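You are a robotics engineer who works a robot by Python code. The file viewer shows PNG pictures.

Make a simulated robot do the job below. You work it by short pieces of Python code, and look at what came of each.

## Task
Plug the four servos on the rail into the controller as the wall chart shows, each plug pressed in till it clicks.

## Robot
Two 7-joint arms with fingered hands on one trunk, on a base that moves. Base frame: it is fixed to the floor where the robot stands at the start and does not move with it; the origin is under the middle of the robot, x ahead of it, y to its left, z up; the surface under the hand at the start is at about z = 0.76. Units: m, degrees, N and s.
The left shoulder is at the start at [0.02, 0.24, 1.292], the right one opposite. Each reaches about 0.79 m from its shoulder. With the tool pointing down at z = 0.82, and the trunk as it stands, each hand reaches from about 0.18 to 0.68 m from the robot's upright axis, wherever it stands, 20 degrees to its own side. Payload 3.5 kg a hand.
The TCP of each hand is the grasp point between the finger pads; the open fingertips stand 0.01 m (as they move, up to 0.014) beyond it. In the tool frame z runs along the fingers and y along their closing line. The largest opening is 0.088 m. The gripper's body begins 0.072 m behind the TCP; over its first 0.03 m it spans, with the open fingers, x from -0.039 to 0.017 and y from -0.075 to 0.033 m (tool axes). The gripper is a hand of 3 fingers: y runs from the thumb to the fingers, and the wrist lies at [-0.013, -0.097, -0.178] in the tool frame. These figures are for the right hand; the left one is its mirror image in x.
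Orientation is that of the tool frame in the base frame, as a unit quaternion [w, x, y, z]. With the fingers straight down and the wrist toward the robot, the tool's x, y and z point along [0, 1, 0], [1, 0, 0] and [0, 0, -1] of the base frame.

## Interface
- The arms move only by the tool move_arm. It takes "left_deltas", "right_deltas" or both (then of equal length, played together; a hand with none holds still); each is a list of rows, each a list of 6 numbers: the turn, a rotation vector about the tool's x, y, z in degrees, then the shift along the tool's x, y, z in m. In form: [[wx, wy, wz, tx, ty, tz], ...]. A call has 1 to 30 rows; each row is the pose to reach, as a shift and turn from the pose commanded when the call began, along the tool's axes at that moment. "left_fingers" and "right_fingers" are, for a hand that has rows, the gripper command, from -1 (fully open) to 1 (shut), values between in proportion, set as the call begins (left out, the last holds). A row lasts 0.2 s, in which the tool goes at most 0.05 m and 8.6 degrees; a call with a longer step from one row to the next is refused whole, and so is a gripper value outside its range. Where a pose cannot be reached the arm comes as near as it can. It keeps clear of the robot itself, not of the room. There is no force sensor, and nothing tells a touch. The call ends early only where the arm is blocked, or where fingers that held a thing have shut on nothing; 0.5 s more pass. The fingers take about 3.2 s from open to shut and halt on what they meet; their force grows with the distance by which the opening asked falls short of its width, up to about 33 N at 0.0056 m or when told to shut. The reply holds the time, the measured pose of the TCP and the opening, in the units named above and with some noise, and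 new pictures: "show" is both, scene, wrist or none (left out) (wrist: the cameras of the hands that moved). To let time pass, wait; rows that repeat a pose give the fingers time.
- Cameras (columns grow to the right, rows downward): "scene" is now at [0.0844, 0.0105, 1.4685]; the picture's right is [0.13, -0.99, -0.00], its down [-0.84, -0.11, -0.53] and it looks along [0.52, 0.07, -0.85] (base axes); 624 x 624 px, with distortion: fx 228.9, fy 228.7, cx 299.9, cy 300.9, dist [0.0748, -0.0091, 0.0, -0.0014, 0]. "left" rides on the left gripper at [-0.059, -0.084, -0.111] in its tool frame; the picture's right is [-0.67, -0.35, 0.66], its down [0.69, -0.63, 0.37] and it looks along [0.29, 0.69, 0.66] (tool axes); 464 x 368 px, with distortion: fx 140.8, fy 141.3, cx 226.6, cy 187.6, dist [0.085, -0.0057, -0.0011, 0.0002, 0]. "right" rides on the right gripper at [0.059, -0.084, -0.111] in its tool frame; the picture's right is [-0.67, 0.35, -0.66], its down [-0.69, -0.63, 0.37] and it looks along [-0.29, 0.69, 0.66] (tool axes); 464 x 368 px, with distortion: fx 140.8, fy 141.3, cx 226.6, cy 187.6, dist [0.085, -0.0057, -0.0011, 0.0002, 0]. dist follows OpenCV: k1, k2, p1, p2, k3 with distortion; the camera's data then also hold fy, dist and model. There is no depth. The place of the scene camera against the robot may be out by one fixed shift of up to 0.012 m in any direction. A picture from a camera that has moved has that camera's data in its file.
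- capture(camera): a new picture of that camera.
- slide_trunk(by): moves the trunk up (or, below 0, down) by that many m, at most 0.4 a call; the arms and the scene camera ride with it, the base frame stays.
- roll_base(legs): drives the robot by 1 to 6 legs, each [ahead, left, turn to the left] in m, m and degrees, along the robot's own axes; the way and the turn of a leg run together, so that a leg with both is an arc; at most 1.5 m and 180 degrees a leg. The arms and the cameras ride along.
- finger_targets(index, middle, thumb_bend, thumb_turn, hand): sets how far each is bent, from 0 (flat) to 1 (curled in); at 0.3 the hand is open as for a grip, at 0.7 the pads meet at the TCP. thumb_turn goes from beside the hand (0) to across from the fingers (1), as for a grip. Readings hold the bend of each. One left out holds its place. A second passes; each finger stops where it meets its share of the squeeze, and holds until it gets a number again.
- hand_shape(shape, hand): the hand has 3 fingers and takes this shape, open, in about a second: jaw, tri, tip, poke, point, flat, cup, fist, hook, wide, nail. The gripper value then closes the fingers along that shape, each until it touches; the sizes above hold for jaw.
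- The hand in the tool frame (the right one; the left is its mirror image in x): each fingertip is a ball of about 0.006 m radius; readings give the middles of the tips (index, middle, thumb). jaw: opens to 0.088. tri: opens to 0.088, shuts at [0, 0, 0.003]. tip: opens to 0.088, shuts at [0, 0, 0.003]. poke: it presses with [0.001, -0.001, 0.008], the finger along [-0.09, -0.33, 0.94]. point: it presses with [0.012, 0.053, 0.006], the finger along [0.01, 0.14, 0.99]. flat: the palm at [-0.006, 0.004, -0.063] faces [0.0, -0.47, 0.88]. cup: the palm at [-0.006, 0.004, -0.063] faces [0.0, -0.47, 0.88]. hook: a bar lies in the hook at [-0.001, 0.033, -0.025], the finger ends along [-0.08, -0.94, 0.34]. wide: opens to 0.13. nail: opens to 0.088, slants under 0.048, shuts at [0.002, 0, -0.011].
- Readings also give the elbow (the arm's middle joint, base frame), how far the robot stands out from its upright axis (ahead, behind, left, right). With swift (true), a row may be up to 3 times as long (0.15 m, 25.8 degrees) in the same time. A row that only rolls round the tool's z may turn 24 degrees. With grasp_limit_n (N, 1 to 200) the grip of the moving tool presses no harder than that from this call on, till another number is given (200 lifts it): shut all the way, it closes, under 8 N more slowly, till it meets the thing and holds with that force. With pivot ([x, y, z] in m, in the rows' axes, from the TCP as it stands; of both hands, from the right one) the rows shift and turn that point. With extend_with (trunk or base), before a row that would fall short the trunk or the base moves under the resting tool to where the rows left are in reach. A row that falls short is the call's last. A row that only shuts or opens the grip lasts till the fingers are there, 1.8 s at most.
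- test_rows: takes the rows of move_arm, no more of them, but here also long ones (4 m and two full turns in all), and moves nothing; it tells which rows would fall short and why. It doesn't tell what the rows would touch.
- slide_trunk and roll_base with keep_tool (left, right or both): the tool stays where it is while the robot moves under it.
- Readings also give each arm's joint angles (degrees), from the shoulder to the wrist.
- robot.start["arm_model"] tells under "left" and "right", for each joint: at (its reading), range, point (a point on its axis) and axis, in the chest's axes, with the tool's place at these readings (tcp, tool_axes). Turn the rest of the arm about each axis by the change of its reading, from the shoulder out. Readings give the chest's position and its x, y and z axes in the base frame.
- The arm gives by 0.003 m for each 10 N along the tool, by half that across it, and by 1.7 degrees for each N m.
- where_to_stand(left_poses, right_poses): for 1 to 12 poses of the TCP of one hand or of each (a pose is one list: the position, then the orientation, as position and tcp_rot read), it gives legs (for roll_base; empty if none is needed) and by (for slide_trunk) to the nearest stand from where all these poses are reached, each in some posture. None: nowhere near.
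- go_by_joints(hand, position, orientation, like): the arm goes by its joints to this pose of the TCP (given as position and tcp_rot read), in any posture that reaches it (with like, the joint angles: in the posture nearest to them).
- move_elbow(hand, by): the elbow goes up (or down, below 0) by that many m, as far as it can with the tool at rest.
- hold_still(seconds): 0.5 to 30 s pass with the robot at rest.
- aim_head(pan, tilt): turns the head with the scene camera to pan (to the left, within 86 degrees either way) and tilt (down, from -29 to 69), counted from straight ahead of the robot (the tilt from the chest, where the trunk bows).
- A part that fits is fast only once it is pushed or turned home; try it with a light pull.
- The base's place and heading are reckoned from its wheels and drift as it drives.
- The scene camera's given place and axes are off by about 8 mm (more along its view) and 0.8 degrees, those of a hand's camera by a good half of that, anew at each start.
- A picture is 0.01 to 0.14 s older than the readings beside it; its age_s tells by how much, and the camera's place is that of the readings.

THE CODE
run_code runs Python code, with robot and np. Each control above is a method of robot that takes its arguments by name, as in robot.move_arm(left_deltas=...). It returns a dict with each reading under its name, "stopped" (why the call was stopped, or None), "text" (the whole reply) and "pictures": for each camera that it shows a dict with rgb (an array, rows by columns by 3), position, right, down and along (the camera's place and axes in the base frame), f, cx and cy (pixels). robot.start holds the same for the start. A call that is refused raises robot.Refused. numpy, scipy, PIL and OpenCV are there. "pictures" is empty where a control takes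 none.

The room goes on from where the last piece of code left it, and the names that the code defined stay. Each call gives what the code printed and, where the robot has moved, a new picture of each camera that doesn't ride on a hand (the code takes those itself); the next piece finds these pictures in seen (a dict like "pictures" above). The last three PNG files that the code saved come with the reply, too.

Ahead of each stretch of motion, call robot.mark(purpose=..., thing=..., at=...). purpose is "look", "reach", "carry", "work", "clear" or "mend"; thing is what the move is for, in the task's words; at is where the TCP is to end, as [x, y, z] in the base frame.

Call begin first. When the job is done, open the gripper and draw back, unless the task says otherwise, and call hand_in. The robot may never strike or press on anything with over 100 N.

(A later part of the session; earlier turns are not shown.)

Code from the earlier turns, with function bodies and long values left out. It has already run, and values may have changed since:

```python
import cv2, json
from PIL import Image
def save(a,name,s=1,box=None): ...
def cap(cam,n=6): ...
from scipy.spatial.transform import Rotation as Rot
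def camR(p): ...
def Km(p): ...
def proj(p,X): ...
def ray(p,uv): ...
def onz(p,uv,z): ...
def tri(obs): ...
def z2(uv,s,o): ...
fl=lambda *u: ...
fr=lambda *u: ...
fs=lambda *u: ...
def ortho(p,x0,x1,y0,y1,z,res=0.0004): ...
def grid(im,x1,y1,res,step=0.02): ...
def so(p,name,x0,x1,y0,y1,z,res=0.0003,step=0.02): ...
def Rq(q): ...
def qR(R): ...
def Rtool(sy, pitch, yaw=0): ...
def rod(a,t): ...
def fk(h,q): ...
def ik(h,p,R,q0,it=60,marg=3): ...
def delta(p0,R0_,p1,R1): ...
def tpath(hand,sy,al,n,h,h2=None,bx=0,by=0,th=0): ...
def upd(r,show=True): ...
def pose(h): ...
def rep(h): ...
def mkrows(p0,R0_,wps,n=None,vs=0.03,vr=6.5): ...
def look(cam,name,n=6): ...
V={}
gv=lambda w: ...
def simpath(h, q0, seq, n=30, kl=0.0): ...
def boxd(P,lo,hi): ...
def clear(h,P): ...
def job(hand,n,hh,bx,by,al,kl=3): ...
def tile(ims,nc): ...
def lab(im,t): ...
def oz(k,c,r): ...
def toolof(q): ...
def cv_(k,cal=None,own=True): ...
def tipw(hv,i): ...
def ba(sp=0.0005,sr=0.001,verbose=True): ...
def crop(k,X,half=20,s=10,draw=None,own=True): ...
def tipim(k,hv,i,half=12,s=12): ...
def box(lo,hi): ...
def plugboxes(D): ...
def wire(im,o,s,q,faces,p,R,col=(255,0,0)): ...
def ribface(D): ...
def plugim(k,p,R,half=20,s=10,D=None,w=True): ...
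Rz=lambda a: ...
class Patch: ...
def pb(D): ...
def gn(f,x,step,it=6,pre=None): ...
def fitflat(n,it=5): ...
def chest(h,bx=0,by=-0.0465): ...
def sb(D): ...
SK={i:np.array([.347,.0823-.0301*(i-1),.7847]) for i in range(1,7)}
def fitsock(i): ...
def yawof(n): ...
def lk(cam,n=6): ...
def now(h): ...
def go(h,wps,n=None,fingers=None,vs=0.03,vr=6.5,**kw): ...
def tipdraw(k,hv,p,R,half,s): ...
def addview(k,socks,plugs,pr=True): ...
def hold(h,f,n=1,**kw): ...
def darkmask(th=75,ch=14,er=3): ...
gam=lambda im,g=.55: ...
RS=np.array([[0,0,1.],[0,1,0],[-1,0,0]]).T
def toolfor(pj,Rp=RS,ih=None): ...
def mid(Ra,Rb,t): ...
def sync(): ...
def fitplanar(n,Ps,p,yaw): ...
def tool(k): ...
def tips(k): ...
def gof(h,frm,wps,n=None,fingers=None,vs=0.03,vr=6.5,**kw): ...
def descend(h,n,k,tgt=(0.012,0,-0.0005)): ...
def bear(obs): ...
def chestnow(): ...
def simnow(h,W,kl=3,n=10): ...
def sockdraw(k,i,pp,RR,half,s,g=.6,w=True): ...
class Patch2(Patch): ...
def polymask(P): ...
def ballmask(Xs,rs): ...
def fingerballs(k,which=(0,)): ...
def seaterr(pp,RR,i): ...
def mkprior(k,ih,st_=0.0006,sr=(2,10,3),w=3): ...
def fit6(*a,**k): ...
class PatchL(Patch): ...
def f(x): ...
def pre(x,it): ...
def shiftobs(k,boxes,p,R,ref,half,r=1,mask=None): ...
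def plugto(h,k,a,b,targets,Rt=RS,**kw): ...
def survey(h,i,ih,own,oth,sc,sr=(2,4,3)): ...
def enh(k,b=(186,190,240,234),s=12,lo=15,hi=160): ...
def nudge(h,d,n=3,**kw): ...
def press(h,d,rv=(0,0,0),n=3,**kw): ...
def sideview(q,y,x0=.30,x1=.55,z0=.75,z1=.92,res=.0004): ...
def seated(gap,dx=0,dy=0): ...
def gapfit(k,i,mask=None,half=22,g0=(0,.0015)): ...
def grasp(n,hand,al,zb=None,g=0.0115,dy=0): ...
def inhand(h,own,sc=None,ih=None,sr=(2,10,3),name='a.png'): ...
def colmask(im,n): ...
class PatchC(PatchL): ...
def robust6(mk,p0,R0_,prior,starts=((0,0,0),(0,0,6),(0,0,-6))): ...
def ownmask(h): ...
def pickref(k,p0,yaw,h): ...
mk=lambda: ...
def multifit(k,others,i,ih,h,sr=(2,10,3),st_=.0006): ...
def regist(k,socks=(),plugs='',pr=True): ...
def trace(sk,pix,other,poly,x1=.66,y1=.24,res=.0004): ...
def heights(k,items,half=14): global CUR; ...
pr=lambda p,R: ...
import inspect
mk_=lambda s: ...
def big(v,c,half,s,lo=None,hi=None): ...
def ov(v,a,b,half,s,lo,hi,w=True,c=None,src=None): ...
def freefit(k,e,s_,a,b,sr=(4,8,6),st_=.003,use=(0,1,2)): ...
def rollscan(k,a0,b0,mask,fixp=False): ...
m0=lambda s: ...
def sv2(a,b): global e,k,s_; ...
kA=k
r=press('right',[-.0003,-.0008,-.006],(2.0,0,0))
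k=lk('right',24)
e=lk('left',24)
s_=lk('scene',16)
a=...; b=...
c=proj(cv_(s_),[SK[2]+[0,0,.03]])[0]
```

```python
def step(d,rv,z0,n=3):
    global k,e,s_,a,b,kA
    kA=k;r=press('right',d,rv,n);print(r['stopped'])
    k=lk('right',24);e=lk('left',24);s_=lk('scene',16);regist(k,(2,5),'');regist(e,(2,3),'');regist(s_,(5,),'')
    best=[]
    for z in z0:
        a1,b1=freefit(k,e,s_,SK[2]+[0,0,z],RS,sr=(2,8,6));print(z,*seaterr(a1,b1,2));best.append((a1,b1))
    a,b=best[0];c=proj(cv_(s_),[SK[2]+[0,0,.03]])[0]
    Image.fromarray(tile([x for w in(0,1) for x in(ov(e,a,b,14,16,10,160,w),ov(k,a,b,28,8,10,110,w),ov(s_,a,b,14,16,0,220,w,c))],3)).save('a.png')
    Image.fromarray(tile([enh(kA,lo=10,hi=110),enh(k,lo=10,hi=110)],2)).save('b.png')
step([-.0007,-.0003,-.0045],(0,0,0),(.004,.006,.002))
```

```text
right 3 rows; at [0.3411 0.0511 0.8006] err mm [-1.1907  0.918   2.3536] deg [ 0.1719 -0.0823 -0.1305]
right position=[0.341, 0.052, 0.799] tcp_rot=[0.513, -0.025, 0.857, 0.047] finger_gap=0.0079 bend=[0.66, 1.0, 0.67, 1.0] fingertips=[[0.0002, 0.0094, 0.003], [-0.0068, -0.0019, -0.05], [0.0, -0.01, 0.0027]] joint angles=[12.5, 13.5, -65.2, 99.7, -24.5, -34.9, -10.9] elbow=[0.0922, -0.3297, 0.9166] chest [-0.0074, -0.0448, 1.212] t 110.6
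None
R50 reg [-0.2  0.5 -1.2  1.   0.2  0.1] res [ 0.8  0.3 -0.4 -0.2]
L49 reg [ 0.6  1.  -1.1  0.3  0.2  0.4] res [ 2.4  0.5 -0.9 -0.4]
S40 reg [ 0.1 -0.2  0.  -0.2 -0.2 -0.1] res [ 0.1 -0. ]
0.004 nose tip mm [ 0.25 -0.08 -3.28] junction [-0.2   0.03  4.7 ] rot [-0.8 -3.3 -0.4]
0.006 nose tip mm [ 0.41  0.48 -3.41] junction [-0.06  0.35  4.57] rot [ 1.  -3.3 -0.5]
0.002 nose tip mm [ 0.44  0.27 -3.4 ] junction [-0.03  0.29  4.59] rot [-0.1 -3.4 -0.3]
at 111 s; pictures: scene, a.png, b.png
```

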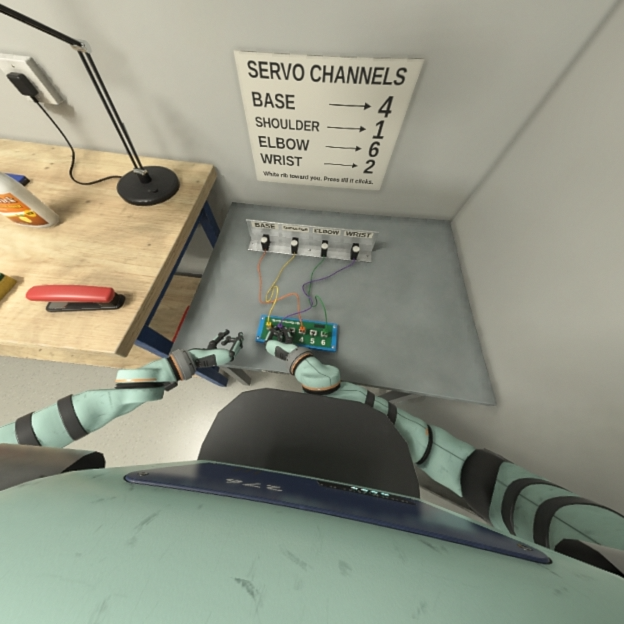

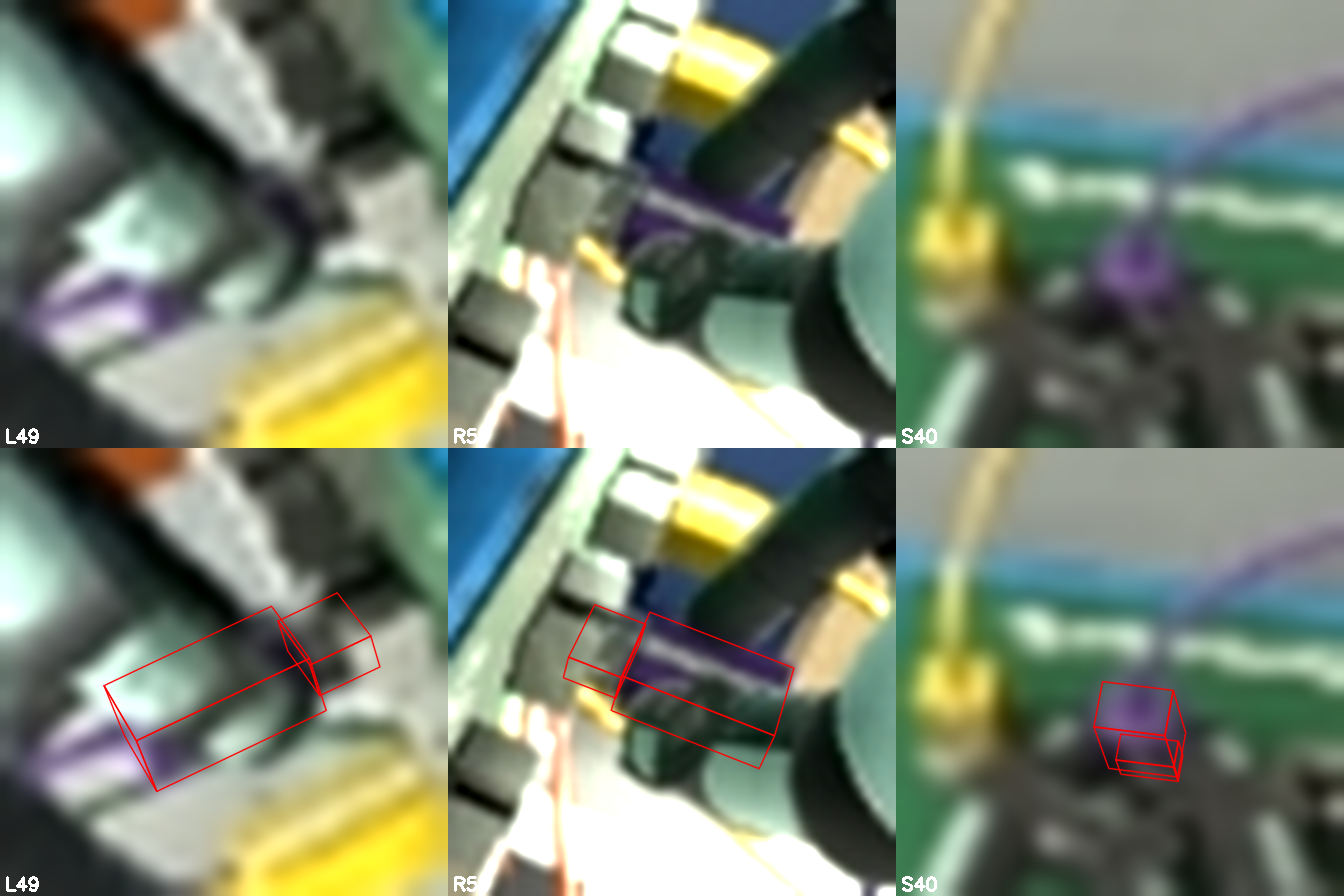

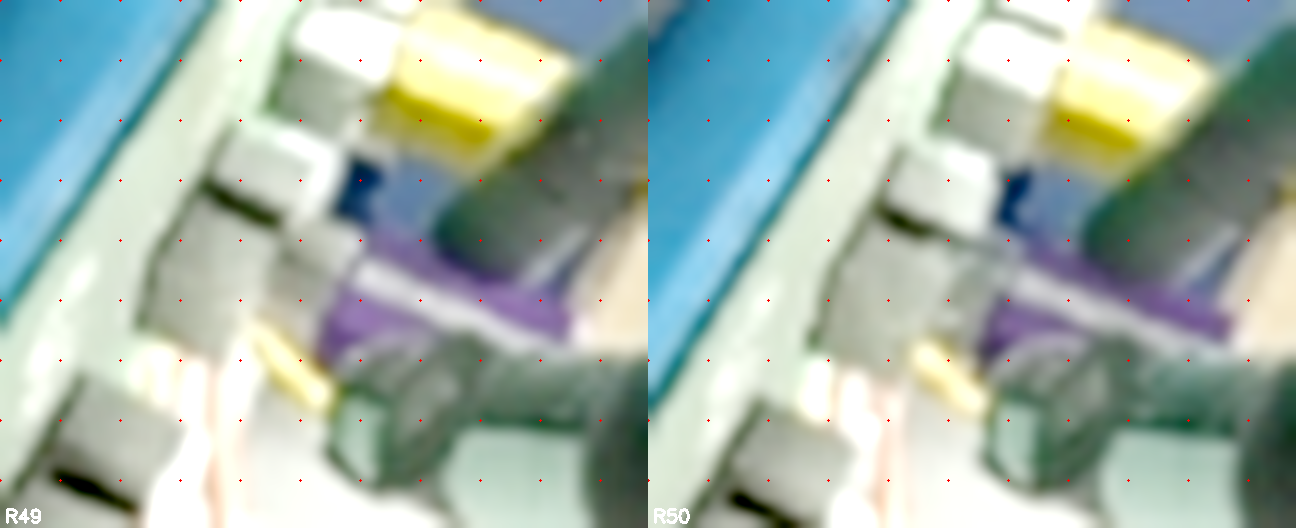

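```python
step([.0005,-.0003,-.0072],(0,0,0),(.001,.003),n=4)
```

```text
right 4 rows; at [0.3419 0.0507 0.7943] err mm [ 0.3142 -0.1074  0.8997] deg [ 0.0457  0.1343 -0.0017]
right position=[0.3412, 0.0519, 0.7925] tcp_rot=[0.513, -0.025, 0.857, 0.047] finger_gap=0.0082 bend=[0.65, 1.0, 0.67, 1.0] fingertips=[[0.0002, 0.0094, 0.003], [-0.0068, -0.0019, -0.05], [-0.0005, -0.0092, 0.0018]] joint angles=[12.1, 13.3, -64.9, 98.4, -25.9, -33.4, -10.5] elbow=[0.0893, -0.3269, 0.9158] chest [-0.0073, -0.0446, 1.2119] t 111.6
None
R51 reg [-0.4  0.3  0.5 -0.3 -0.1  0.2] res [-0.2 -0.2  0.1  0.1]
L50 reg [ 0.9  1.1 -1.   0.5  0.2  0.5] res [ 0.1  1.2  0.3 -0.9]
S41 reg [ 0.2 -0.2  0.1 -0.2 -0.3 -0.1] res [ 0.1 -0.1]
0.001 nose tip mm [ 2.01 -1.2  -5.99] junction [ 1.39 -0.56  1.96] rot [-4.5 -4.5 -2.1]
0.003 nose tip mm [ 1.2  -1.93 -6.02] junction [ 0.85 -1.08  1.93] rot [-6.  -2.8 -5.3]
at 112 s; pictures: scene, a.png, b.png
```

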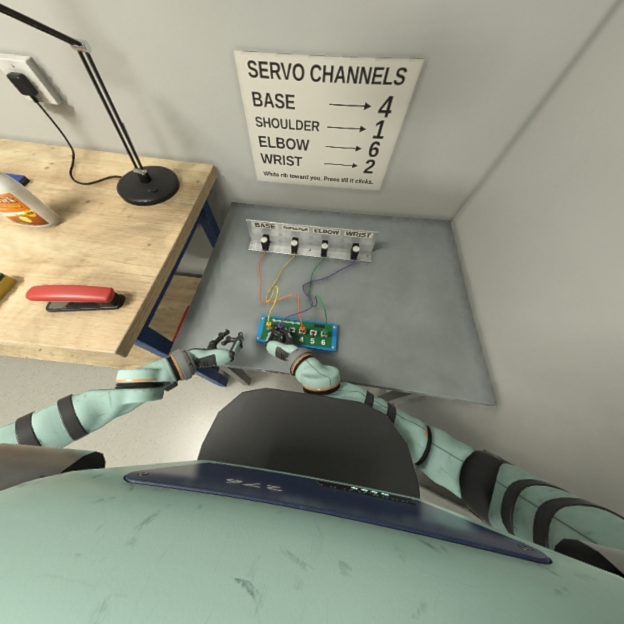

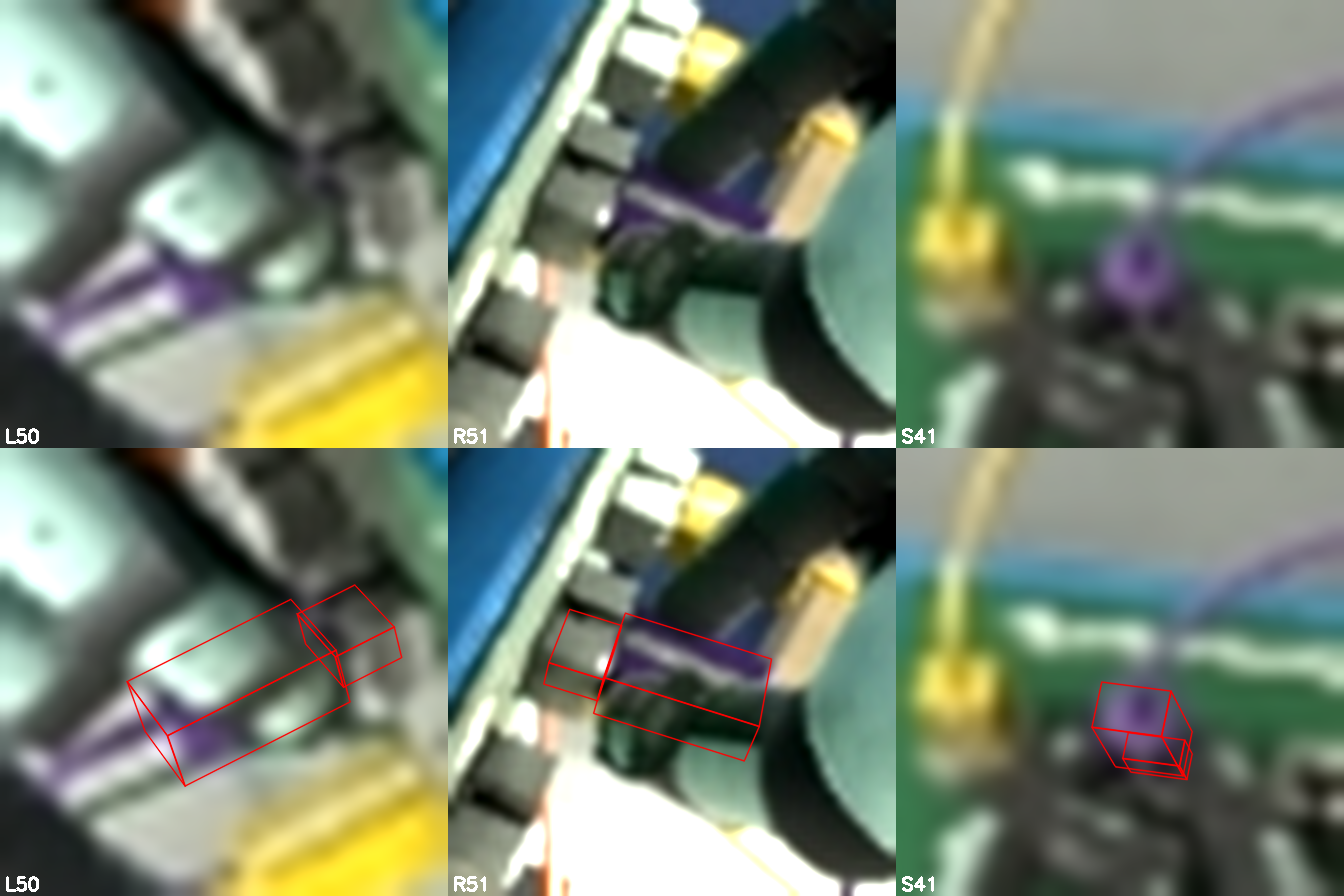

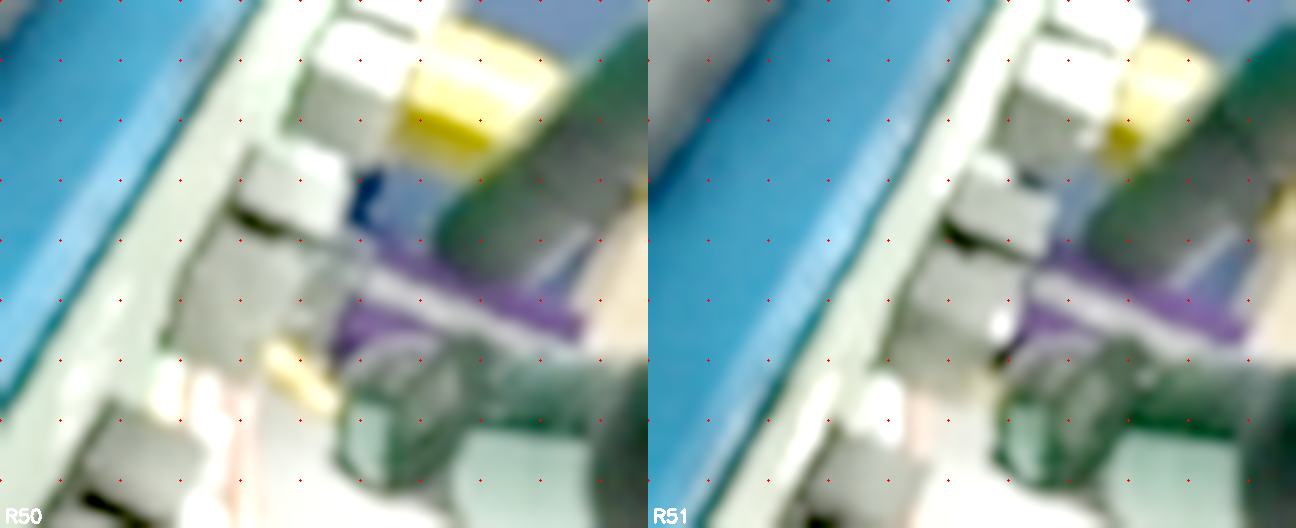

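```python
for v in ['R17','R18','R19','R20','R21','L23','L24','L25','L26','L27','L35','L36','L37','L38','L39','R48','R49','R50','R51']:
    print(v,'tcp z',round(tool(v)[0][2],4),'tips z',[round(t[2]-SK[2][2],4) for t in tips(v)],np.round(V[v]['tips'][0],4),np.round(V[v]['tips'][2],4))
def front(v,i,xo=-.004,res=.0001,lo=10,hi=140):
    q=cv_(v);ys=np.arange(.016,-.016,-res);zs=np.arange(.028,-.014,-res);Y,Z=np.meshgrid(ys,zs)
    X=SK[i]+np.stack([np.full_like(Y,xo),Y,Z],-1);U=proj(q,X.reshape(-1,3)).reshape(*Y.shape,2).astype(np.float32)
    A=cv2.remap(V[v]['rgb'].astype(np.float32),U[...,0],U[...,1],cv2.INTER_LANCZOS4)
    A=np.log(np.clip(A,4,255));im=(np.clip((A-np.log(lo))/(np.log(hi)-np.log(lo)),0,1)*255).astype(np.uint8)
    for z in(0,.022,-.008): y=int((.028-z)/res);cv2.line(im,(0,y),(40,y),(255,0,0),1);cv2.line(im,(280,y),(320,y),(255,0,0),1)
    return lab(im,v+' s%d'%i)
Image.fromarray(tile([front('R49',2),front('R50',2),front('R51',2),front('R51',4,hi=200),front('R18',6),front('R19',6),front('R20',6),front('R21',6)],4)).save('a.png')
```

```text
R17 tcp z 0.8017 tips z [np.float64(0.0148), np.float64(0.0157)] [0.0008 0.0082 0.0041] [ 0.0007 -0.0108  0.0023]
R18 tcp z 0.7993 tips z [np.float64(0.013), np.float64(0.0137)] [0.0008 0.0082 0.0041] [-0.0002 -0.0116  0.0015]
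R19 tcp z 0.7947 tips z [np.float64(0.0084), np.float64(0.0072)] [0.0008 0.0082 0.0041] [ 0.0017 -0.0112  0.0021]
R20 tcp z 0.7935 tips z [np.float64(0.0073), np.float64(0.0074)] [0.0011 0.009  0.0036] [ 0.     -0.0106  0.0024]
R21 tcp z 0.8004 tips z [np.float64(0.0143), np.float64(0.0109)] [0.0002 0.0067 0.0046] [ 0.0035 -0.0121  0.0028]
L23 tcp z 0.8021 tips z [np.float64(0.0164), np.float64(0.017)] [0.0007 0.0092 0.0045] [ 0.0001 -0.0098  0.0014]
L24 tcp z 0.8003 tips z [np.float64(0.0145), np.float64(0.0151)] [0.0007 0.0092 0.0045] [ 0.0001 -0.0098  0.0014]
L25 tcp z 0.7954 tips z [np.float64(0.0096), np.float64(0.0102)] [0.0007 0.0092 0.0045] [ 0.0001 -0.0098  0.0014]
L26 tcp z 0.7943 tips z [np.float64(0.0085), np.float64(0.0094)] [0.0007 0.0092 0.0045] [ 0.0007 -0.0103  0.0016]
L27 tcp z 0.8016 tips z [np.float64(0.0146), np.float64(0.011)] [-0.001   0.008   0.0039] [-0.0053 -0.0109  0.0029]
L35 tcp z 0.8069 tips z [np.float64(0.02), np.float64(0.0225)] [-0.0002  0.0099  0.0037] [ 0.     -0.0111  0.0024]
L36 tcp z 0.802 tips z [np.float64(0.0155), np.float64(0.0185)] [-0.0002  0.0099  0.0037] [ 0.0019 -0.0098  0.0028]
L37 tcp z 0.798 tips z [np.float64(0.012), np.float64(0.0133)] [-0.0005  0.0112  0.0032] [ 0.0009 -0.008   0.0027]
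L38 tcp z 0.7941 tips z [np.float64(0.0078), np.float64(0.011)] [-0.0006  0.0096  0.0037] [ 0.0024 -0.0089  0.002 ]
L39 tcp z 0.8009 tips z [np.float64(0.014), np.float64(0.0104)] [-0.0009  0.0087  0.0042] [-0.0061 -0.01    0.0016]
R48 tcp z 0.8061 tips z [np.float64(0.0201), np.float64(0.0179)] [0.0007 0.0092 0.0026] [ 0.0024 -0.0103  0.0035]
R49 tcp z 0.8023 tips z [np.float64(0.0166), np.float64(0.0155)] [0.0007 0.0092 0.0026] [ 0.0015 -0.0101  0.0014]
R50 tcp z 0.7995 tips z [np.float64(0.0141), np.float64(0.0134)] [0.0002 0.0094 0.003 ] [ 0.     -0.01    0.0027]
R51 tcp z 0.7948 tips z [np.float64(0.0094), np.float64(0.0096)] [0.0002 0.0094 0.003 ] [-0.0005 -0.0092  0.0018]
at 112 s; pictures: a.png
```

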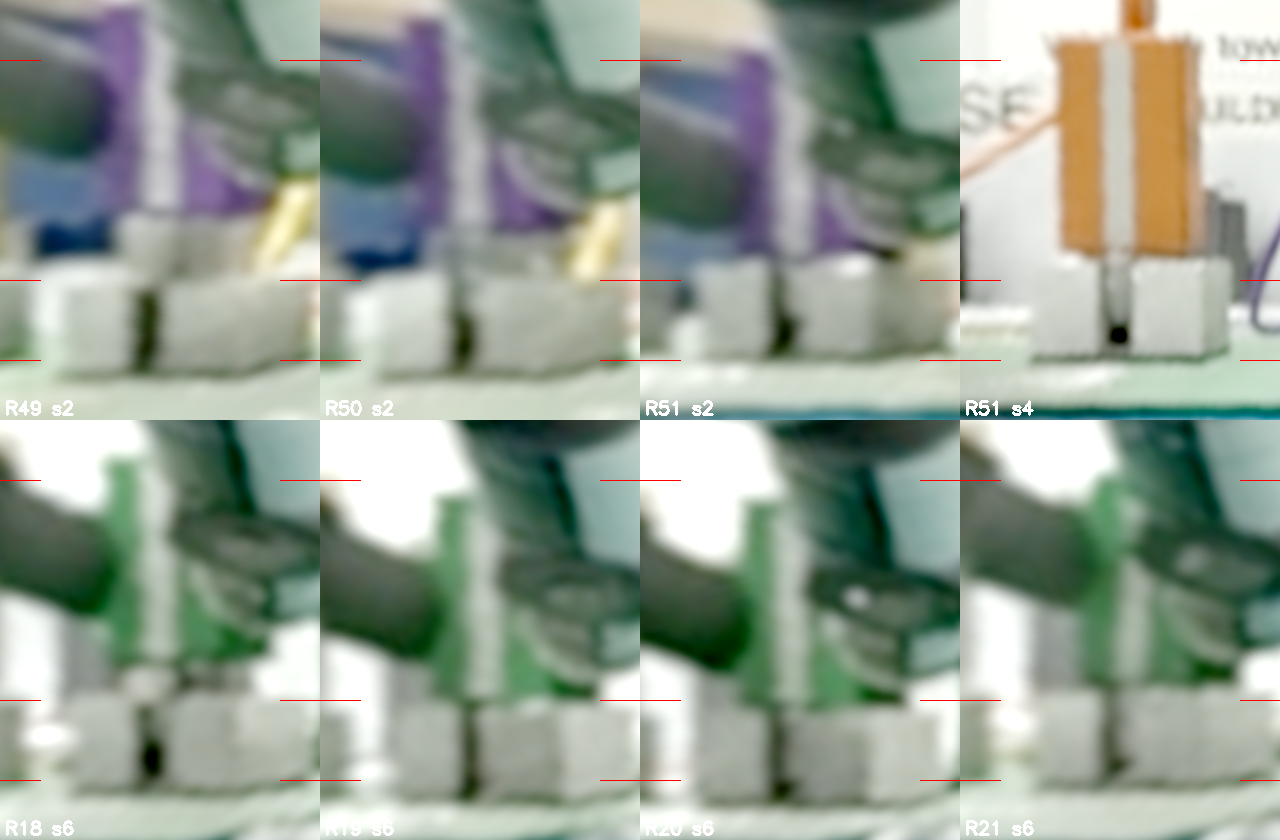

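```python
robot.mark(purpose='work',thing='WRIST servo plug',at=(now('right')[0]+[0,0,.012]).tolist())
r=press('right',[0,0,.013],(0,0,0),4);print(r['stopped'])
k=lk('right',24);e=lk('left',24);regist(k,(3,5),'');regist(e,(3,),'')
Image.fromarray(tile([front('R51',2),front(k,2),front(k,4,hi=200),front('R21',6)],4)).save('a.png')
Image.fromarray(tile([ov('L50',a,b,14,20,10,160,0),ov(e,a,b,14,20,10,160,0)],2)).save('b.png')
print([round(t[2]-SK[2][2],4) for t in tips(k)])
```

```text
right 4 rows; at [0.3437 0.0491 0.8015] err mm [ 1.7436 -1.6134 -5.8023] deg [-0.3866  0.1281 -0.0206]
right position=[0.3431, 0.0512, 0.8003] tcp_rot=[0.512, -0.026, 0.857, 0.045] finger_gap=0.0069 bend=[0.67, 1.0, 0.67, 0.99] fingertips=[[0.0029, 0.0093, 0.0039], [-0.0068, -0.0019, -0.05], [0.0049, -0.0103, 0.0034]] joint angles=[13.0, 13.8, -65.3, 100.3, -23.0, -35.8, -11.4] elbow=[0.0951, -0.3301, 0.9157] chest [-0.0064, -0.045, 1.2122] t 112.8
None
R52 reg [-0.7  1.7 -0.6 -1.1  0.2  0.4] res [-1.3 -0.7  0.5  0.3]
L51 reg [ 0.9  0.5  0.2 -0.1 -0.1  0.6] res [0.  0.3]
[np.float64(0.0125), np.float64(0.0101)]
at 113 s; pictures: scene, a.png, b.png
```

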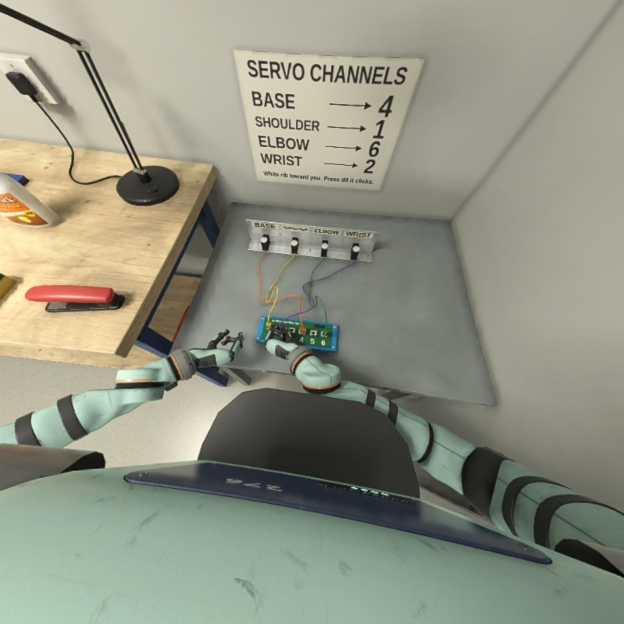

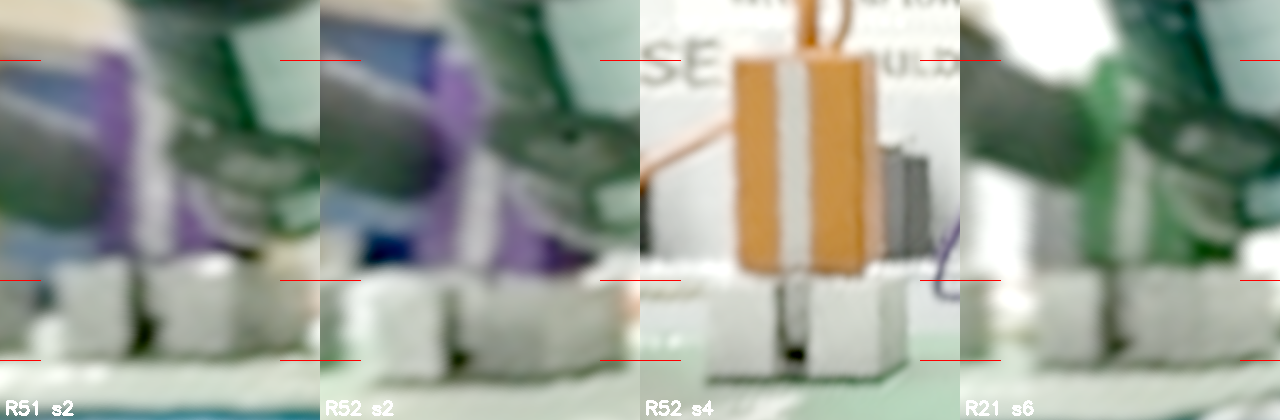

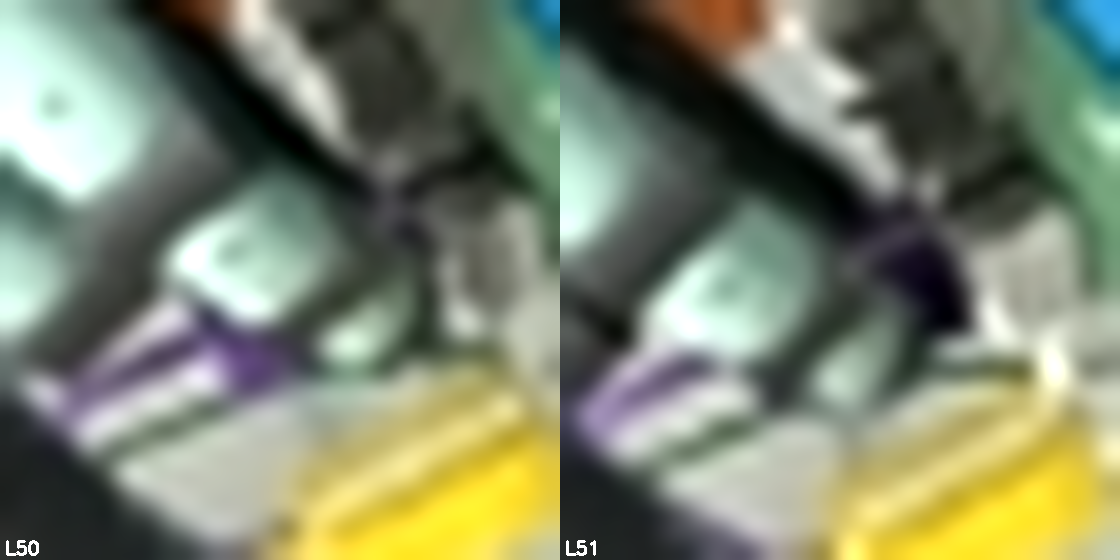

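```python
p,R=now('right');robot.mark(purpose='clear',thing='WRIST servo plug',at=(p+[0,0,-.001]-R[:,2]*.045).tolist())
r=press('right',[0,-.0005,-.006],(0,0,0),3,fingers=gv(.019))
k=lk('right',12);regist(k,(3,5),'');print([(t-SK[2]).round(4) for t in tips(k)])
Image.fromarray(tile([front(k,2),front(k,1,hi=200)],2)).save('a.png')
```

```text
right 3 rows; at [0.3413 0.0502 0.7967] err mm [-2.384   1.5955  1.2123] deg [0.1713 0.0346 0.0522]
right position=[0.3413, 0.0504, 0.7968] tcp_rot=[0.512, -0.025, 0.858, 0.044] finger_gap=0.0182 bend=[0.6, 0.97, 0.63, 1.0] fingertips=[[0.0014, 0.0164, 0.0035], [-0.0066, -0.0045, -0.0438], [0.0022, -0.0163, 0.0035]] joint angles=[12.4, 13.6, -65.1, 99.3, -24.5, -34.6, -11.0] elbow=[0.0909, -0.3296, 0.91] chest [-0.0069, -0.0449, 1.2115] t 113.9
R53 reg [ 0.9  0.3 -0.9 -0.6  0.2 -0. ] res [-0.8 -0.1  0.3  0.1]
[array([-0.0045,  0.0147,  0.0094]), array([-0.0019, -0.0178,  0.0071])]
at 114 s; pictures: scene, a.png
```

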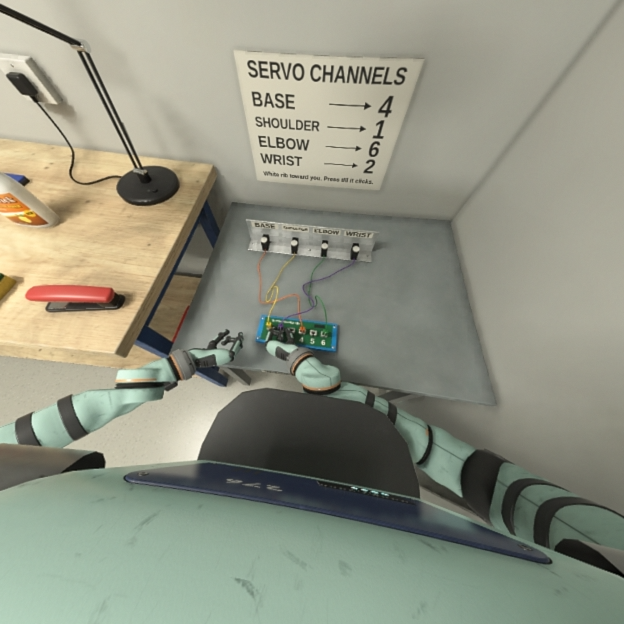

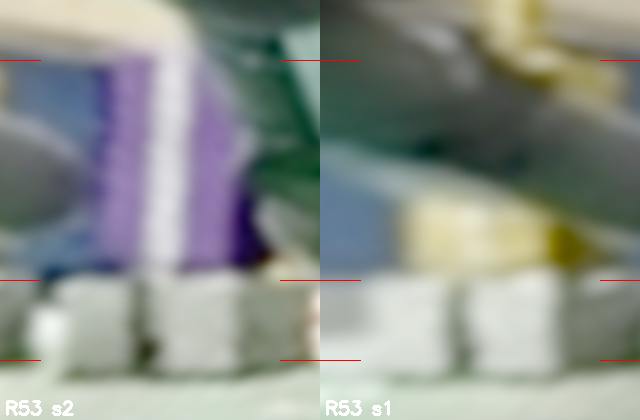

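```python
p,R=now('right');r=go('right',[(p-R[:,2]*.038,R)],n=5)
k=lk('right',24);e=lk('left',24);s_=lk('scene',12);regist(k,(3,5),'');regist(e,(3,5),'')
heights(k,(('p',2),('y',1),('o',4),('g',6)));heights(e,(('p',2),('y',1)));CUR='p'
Image.fromarray(tile([front(k,i,hi=220) for i in(1,2,4,6)]+[front(e,i,hi=220) for i in(1,2,4,6)],4)).save('a.png')
Image.fromarray(cv2.resize(V[k]['rgb'],None,fx=2.5,fy=2.5,interpolation=cv2.INTER_CUBIC)).save('b.png')
Image.fromarray(cv2.resize(V[s_]['rgb'][200:380,220:440],None,fx=5,fy=5,interpolation=cv2.INTER_CUBIC)).save('c.png')
```

```text
right 5 rows; at [0.3076 0.0455 0.8139] err mm [-0.3893 -0.7965 -0.7239] deg [-0.1197 -0.0246 -0.0048]
right position=[0.3072, 0.0464, 0.8145] tcp_rot=[0.512, -0.025, 0.858, 0.044] finger_gap=0.0173 bend=[0.61, 0.93, 0.63, 1.0] fingertips=[[0.0013, 0.0148, 0.0042], [-0.007, -0.0029, -0.04], [-0.0002, -0.0156, 0.0026]] joint angles=[9.0, 15.5, -68.0, 106.9, -24.6, -40.2, -11.0] elbow=[0.0711, -0.34, 0.9143] chest [-0.0071, -0.045, 1.2113] t 115.4
R54 reg [ 0.3  0.6 -0.1 -0.1  0.   0.2] res [-0.2  0.   0.1 -0. ]
L52 reg [-0.4 -0.1 -1.5  0.4  0.3 -0.3] res [ 0.3 -0.1 -0.2 -0.1]
R54 p junction [ 0.13 -0.22  1.92] rot [ 12.3 -13.1  -0.4]
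R54 y junction [-0.21  0.31  1.2 ] rot [ 0.9 -1.1  0.2]
R54 o junction [-0.07 -0.01  1.1 ] rot [-0.  -4.6 -2.6]
R54 g junction [0.04 0.42 0.6 ] rot [ 0.8 -0.1  0.1]
L52 p junction [-0.98 -0.79  1.83] rot [-0.8 -2.2  0.2]
L52 y junction [-0.55 -0.53  1.29] rot [-3.5 -2.4  2. ]
at 115 s; pictures: scene, a.png, b.png, c.png
```

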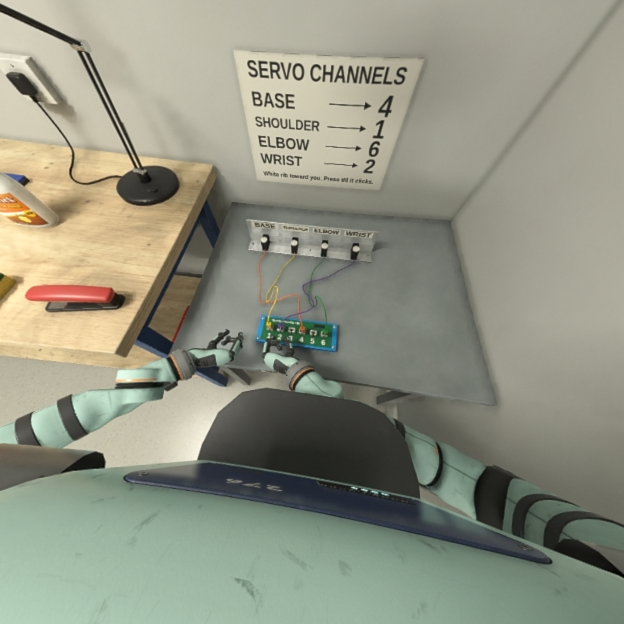

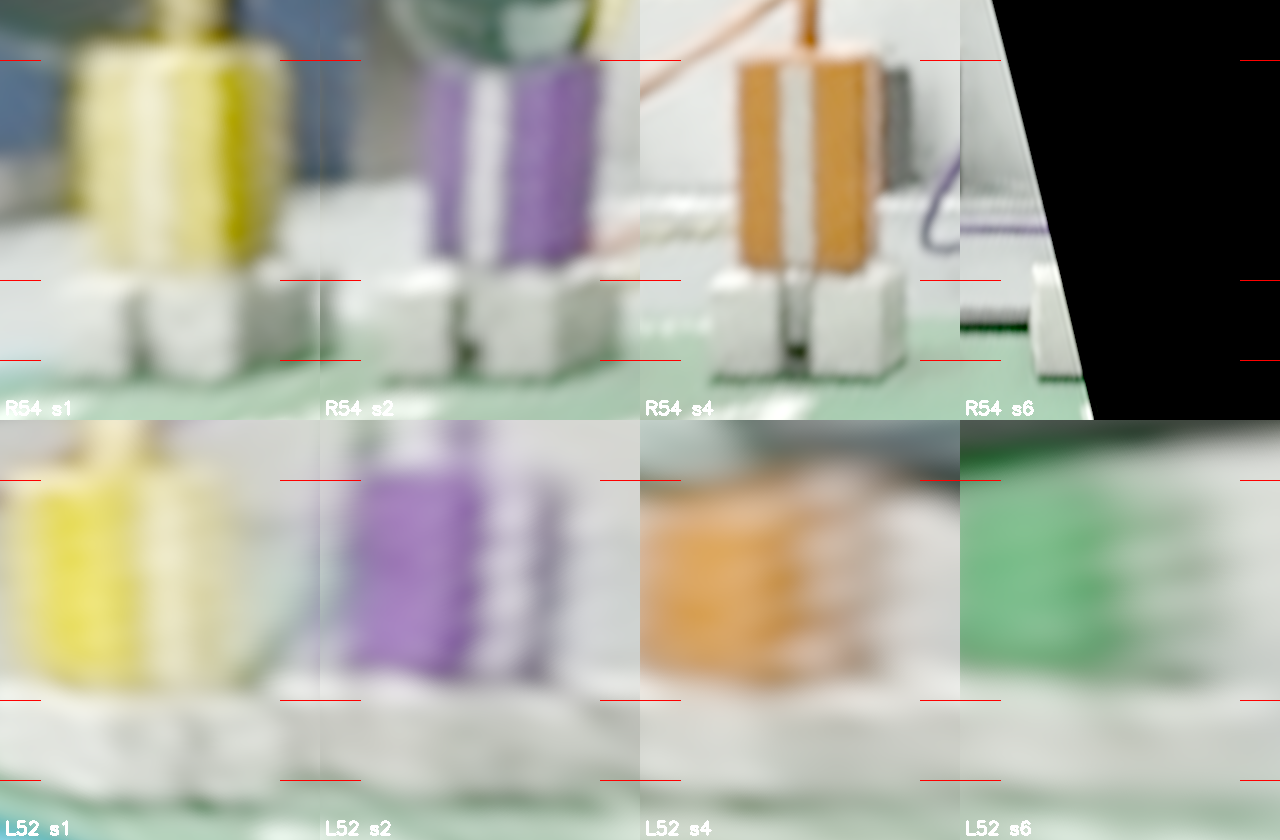

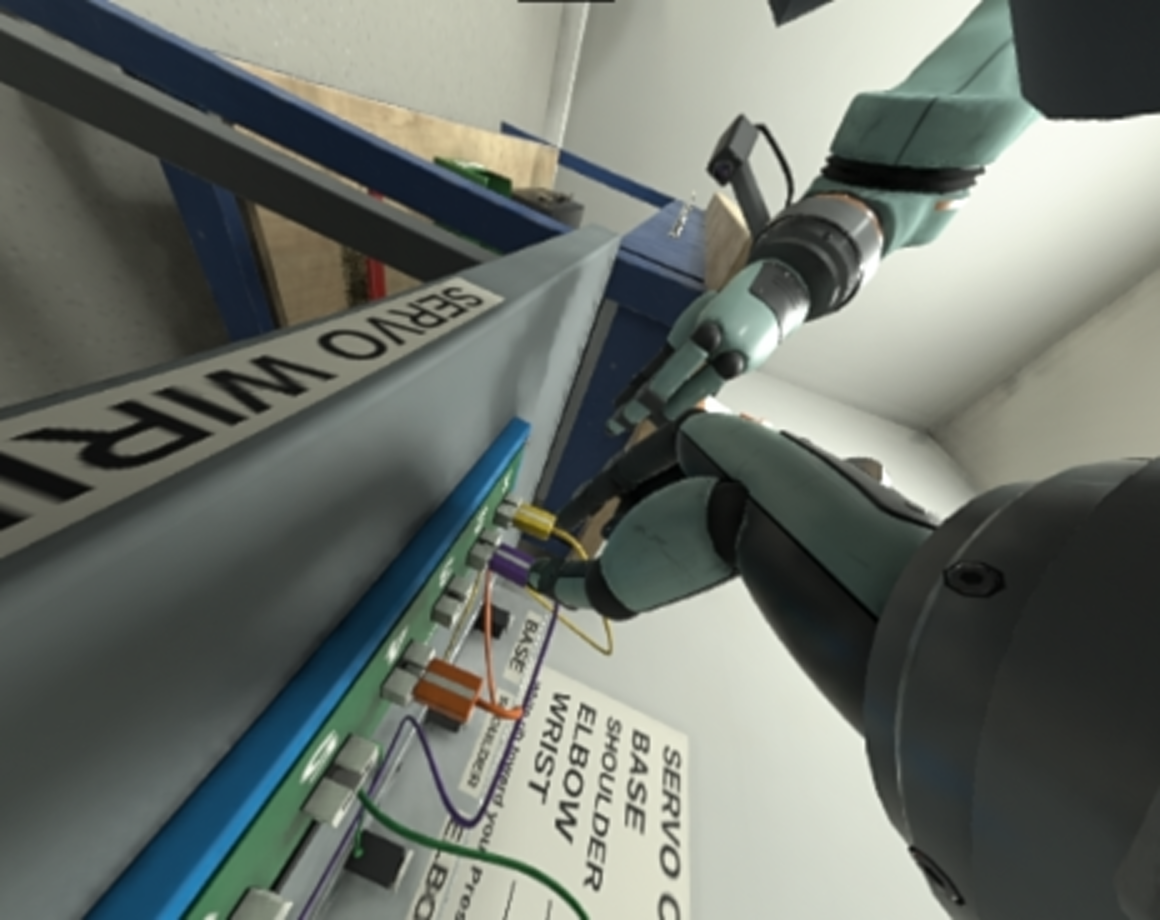

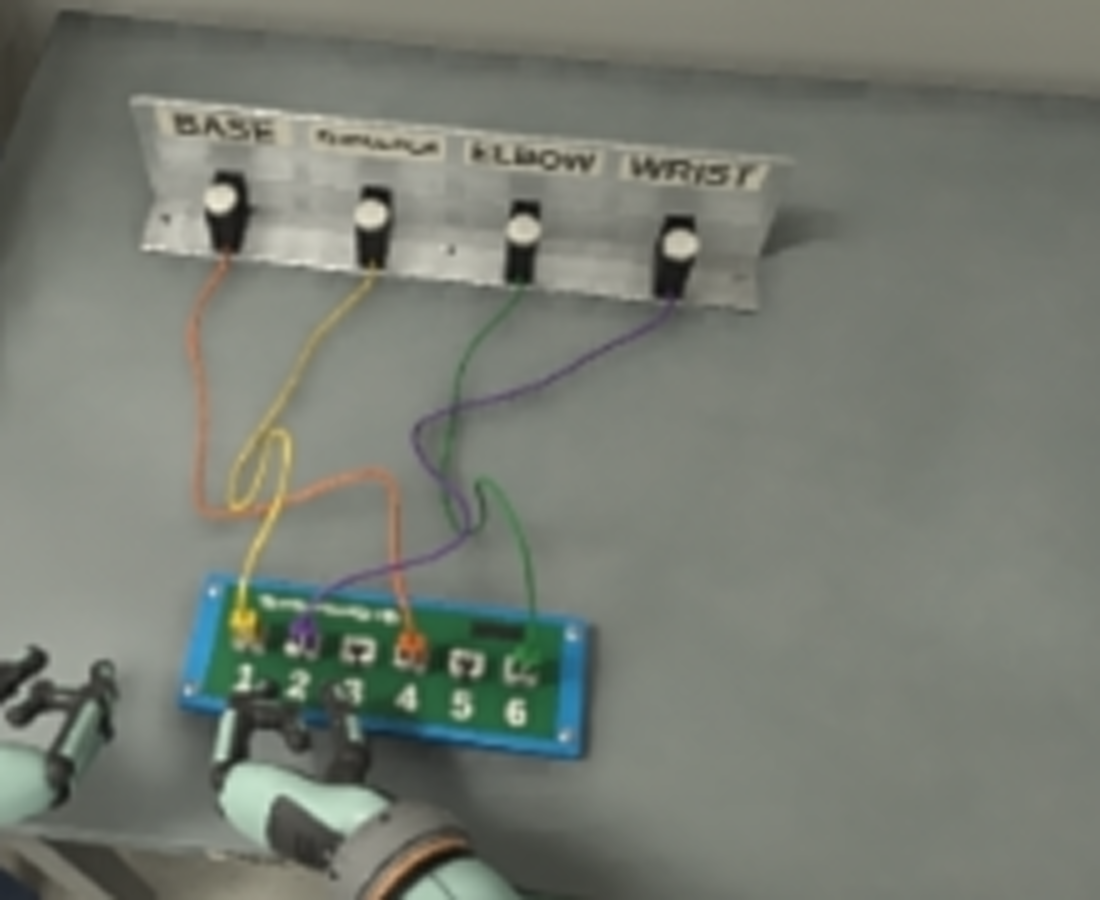

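```python
k54=k
for v,n,i,m in(('R54','p',2,1),('R54','y',1,1),('R54','o',4,0),('R53','p',2,1),('R52','p',2,1),('R51','p',2,1),('R22','g',6,1),('R21','g',6,1),('R20','g',6,1),('R19','g',6,1),('L28','o',4,1),('L52','p',2,0),('L52','y',1,0),('R45','y',1,1),('R48','y',1,1)):
    CUR=n;print(n,end=' ')
    try:
        half=int(np.clip(np.abs(proj(cv_(v),[SK[i]+[0,0,.026],SK[i]+[0,0,-.012]])-proj(cv_(v),[SK[i]+[0,0,.006]])).max()+4,12,40))
        mk3=None
        if m:
            T=tips(v);p_,R_=tool(v);f1=fingerballs(v,(0,2));f2=ballmask(T,[.0075,.0075]);mk3=lambda s:f1(s)*f2(s)
        gapfit(v,i,mk3,half=half,g0=(.0003,.0015))
    except Exception as ex:print(v,ex)
CUR='p'
Image.fromarray(tile([front(v,i,hi=200) for v,i in(('R53',2),('R22',6),('L28',4),('R45',1),('R54',2),('R23',6),('L29',4),('R54',1))],4)).save('a.png')
```

```text
p R54 shift,gap,side mm [-0.11  0.12  1.25  0.89] sd [0.1  0.09 0.26 0.11] 1.02
R54 shift,gap,side mm [-0.12  0.2   1.34  0.95] sd [0.1  0.09 0.25 0.11] 1.02
y R54 shift,gap,side mm [-0.01 -0.01  1.48 -0.35] sd [0.1  0.13 0.23 0.12] 1.1
R54 shift,gap,side mm [-0.01 -0.02  1.45 -0.35] sd [0.1  0.13 0.23 0.12] 1.1
o R54 shift,gap,side mm [-0.06  0.02  0.78 -0.37] sd [0.06 0.06 0.08 0.07] 1.22
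R54 shift,gap,side mm [-0.08  0.04  0.82 -0.34] sd [0.06 0.06 0.09 0.07] 1.23
p R53 shift,gap,side mm [0.5  1.64 3.23 0.34] sd [0.08 0.12 0.17 0.1 ] 0.8
R53 shift,gap,side mm [0.47 1.55 3.18 0.31] sd [0.08 0.12 0.17 0.11] 0.8
p R52 shift,gap,side mm [0.2  2.01 2.17 0.22] sd [0.09 0.12 0.23 0.18] 0.83
R52 shift,gap,side mm [ 0.19  2.05  2.2  -0.05] sd [0.09 0.11 0.22 0.18] 0.81
p R51 shift,gap,side mm [ 0.   -0.18  0.95 -0.78] sd [0.11 0.12 0.23 0.19] 0.86
R51 shift,gap,side mm [-0.02 -0.11  1.3  -0.84] sd [0.11 0.11 0.24 0.18] 0.86
g R22 shift,gap,side mm [-0.06 -0.48  0.59  0.92] sd [0.11 0.1  0.13 0.12] 0.94
R22 shift,gap,side mm [-0.01 -0.5   0.57  0.86] sd [0.11 0.09 0.13 0.12] 0.92
g R21 shift,gap,side mm [ 0.65  0.53  0.3  -3.39] sd [0.11 0.12 0.15 0.12] 0.94
R21 shift,gap,side mm [ 0.63  0.59  0.3  -3.39] sd [0.11 0.12 0.16 0.12] 0.92
g R20 shift,gap,side mm [-1.04  2.43  1.17  0.46] sd [0.1  0.14 0.17 0.12] 0.95
R20 shift,gap,side mm [-1.06  2.31  1.09  0.48] sd [0.11 0.13 0.16 0.13] 0.95
g R19 shift,gap,side mm [-0.14 -0.83 -1.38  0.65] sd [0.09 0.21 0.23 0.13] 0.93
R19 shift,gap,side mm [-0.15 -0.72 -1.3   0.66] sd [0.1  0.18 0.21 0.13] 0.93
o L28 shift,gap,side mm [ 0.1  -0.3   0.87  0.6 ] sd [0.09 0.07 0.13 0.1 ] 1.06
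L28 shift,gap,side mm [ 0.22 -0.3   0.85  0.46] sd [0.08 0.07 0.13 0.1 ] 1.06
p L52 shift,gap,side mm [0.74 0.05 1.28 0.64] sd [0.4  0.19 0.32 0.41] 1.02
L52 shift,gap,side mm [-0.09  0.03  1.67  1.5 ] sd [0.28 0.2  0.34 0.29] 1.05
y L52 shift,gap,side mm [ 0.89 -0.1   1.82 -0.5 ] sd [0.18 0.14 0.18 0.21] 1.02
L52 shift,gap,side mm [ 0.84 -0.08  1.86 -0.44] sd [0.19 0.14 0.18 0.21] 1.02
y R45 shift,gap,side mm [-0.44 -0.    1.02 -0.34] sd [0.06 0.09 0.13 0.08] 0.97
R45 shift,gap,side mm [-0.45 -0.    1.03 -0.33] sd [0.07 0.09 0.13 0.08] 0.96
y R48 shift,gap,side mm [-0.31 -0.78 -4.28 -0.25] sd [0.08 0.11 0.16 0.1 ] 1.01
R48 shift,gap,side mm [-0.33 -0.79 -4.27 -0.23] sd [0.07 0.11 0.16 0.09] 1.0
at 115 s; pictures: a.png
```

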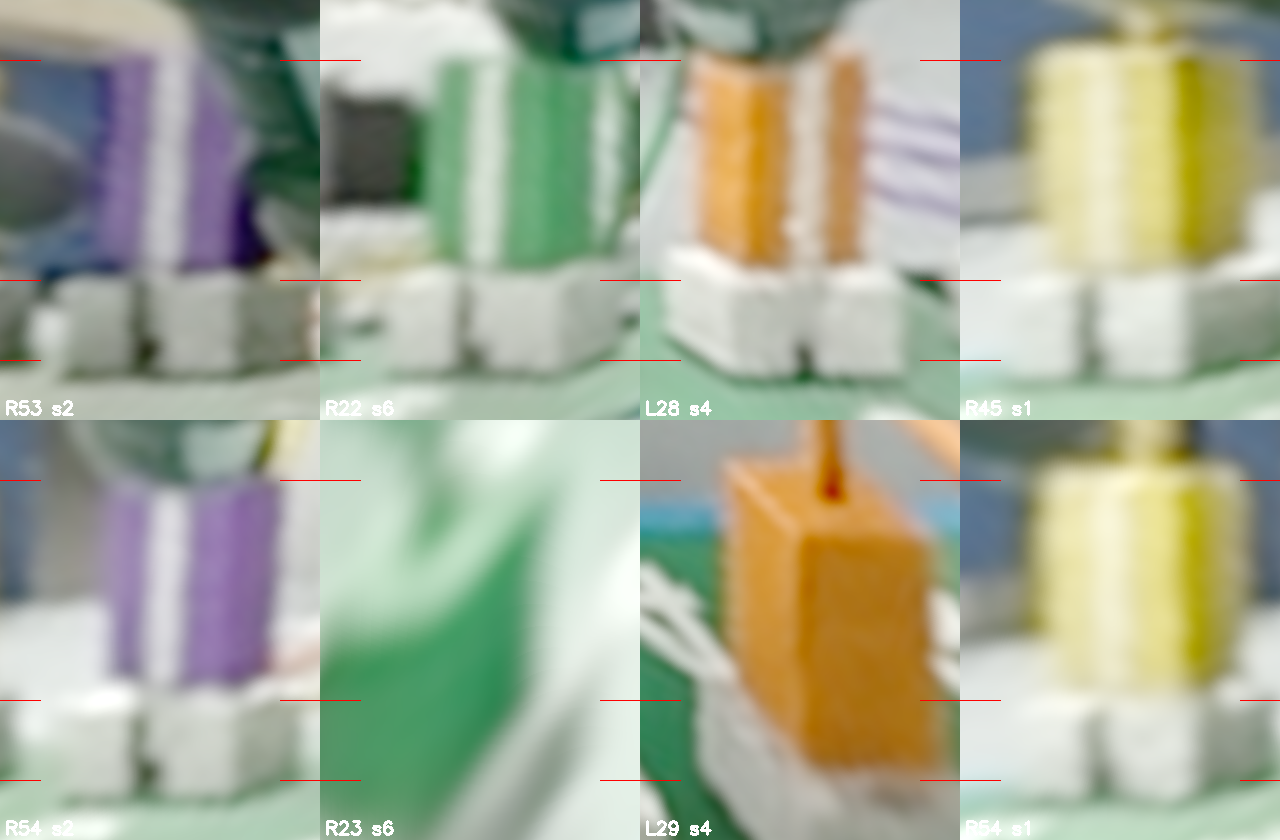

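```python
print([x for x in V['R20'] if x!='rgb'])
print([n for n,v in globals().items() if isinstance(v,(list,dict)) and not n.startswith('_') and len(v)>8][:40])
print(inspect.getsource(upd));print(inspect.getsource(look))
Image.fromarray(tile([front(v,i,hi=200,res=.000125) for v,i in(('L22',4),('L23',4),('L24',4),('L25',4),('L26',4),('L27',4),('L34',1),('L35',1),('L36',1),('L37',1),('L38',1),('L39',1),('R16',6),('R17',6),('R18',6),('R19',6),('R20',6),('R21',6),('R47',2),('R48',2),('R49',2),('R50',2),('R51',2),('R52',2))],6)).save('a.png')
```

```text
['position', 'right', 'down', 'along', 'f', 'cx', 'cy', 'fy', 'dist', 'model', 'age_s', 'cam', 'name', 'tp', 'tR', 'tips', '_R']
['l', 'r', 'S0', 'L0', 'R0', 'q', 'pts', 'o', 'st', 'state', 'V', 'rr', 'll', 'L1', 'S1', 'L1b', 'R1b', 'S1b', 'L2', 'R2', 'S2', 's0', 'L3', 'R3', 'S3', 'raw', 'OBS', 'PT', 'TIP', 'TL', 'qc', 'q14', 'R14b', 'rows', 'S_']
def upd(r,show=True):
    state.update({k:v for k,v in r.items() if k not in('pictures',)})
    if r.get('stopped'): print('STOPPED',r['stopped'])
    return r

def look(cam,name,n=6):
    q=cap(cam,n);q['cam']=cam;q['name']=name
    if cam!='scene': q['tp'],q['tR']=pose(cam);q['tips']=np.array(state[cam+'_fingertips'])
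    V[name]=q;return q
at 115 s; pictures: a.png
```

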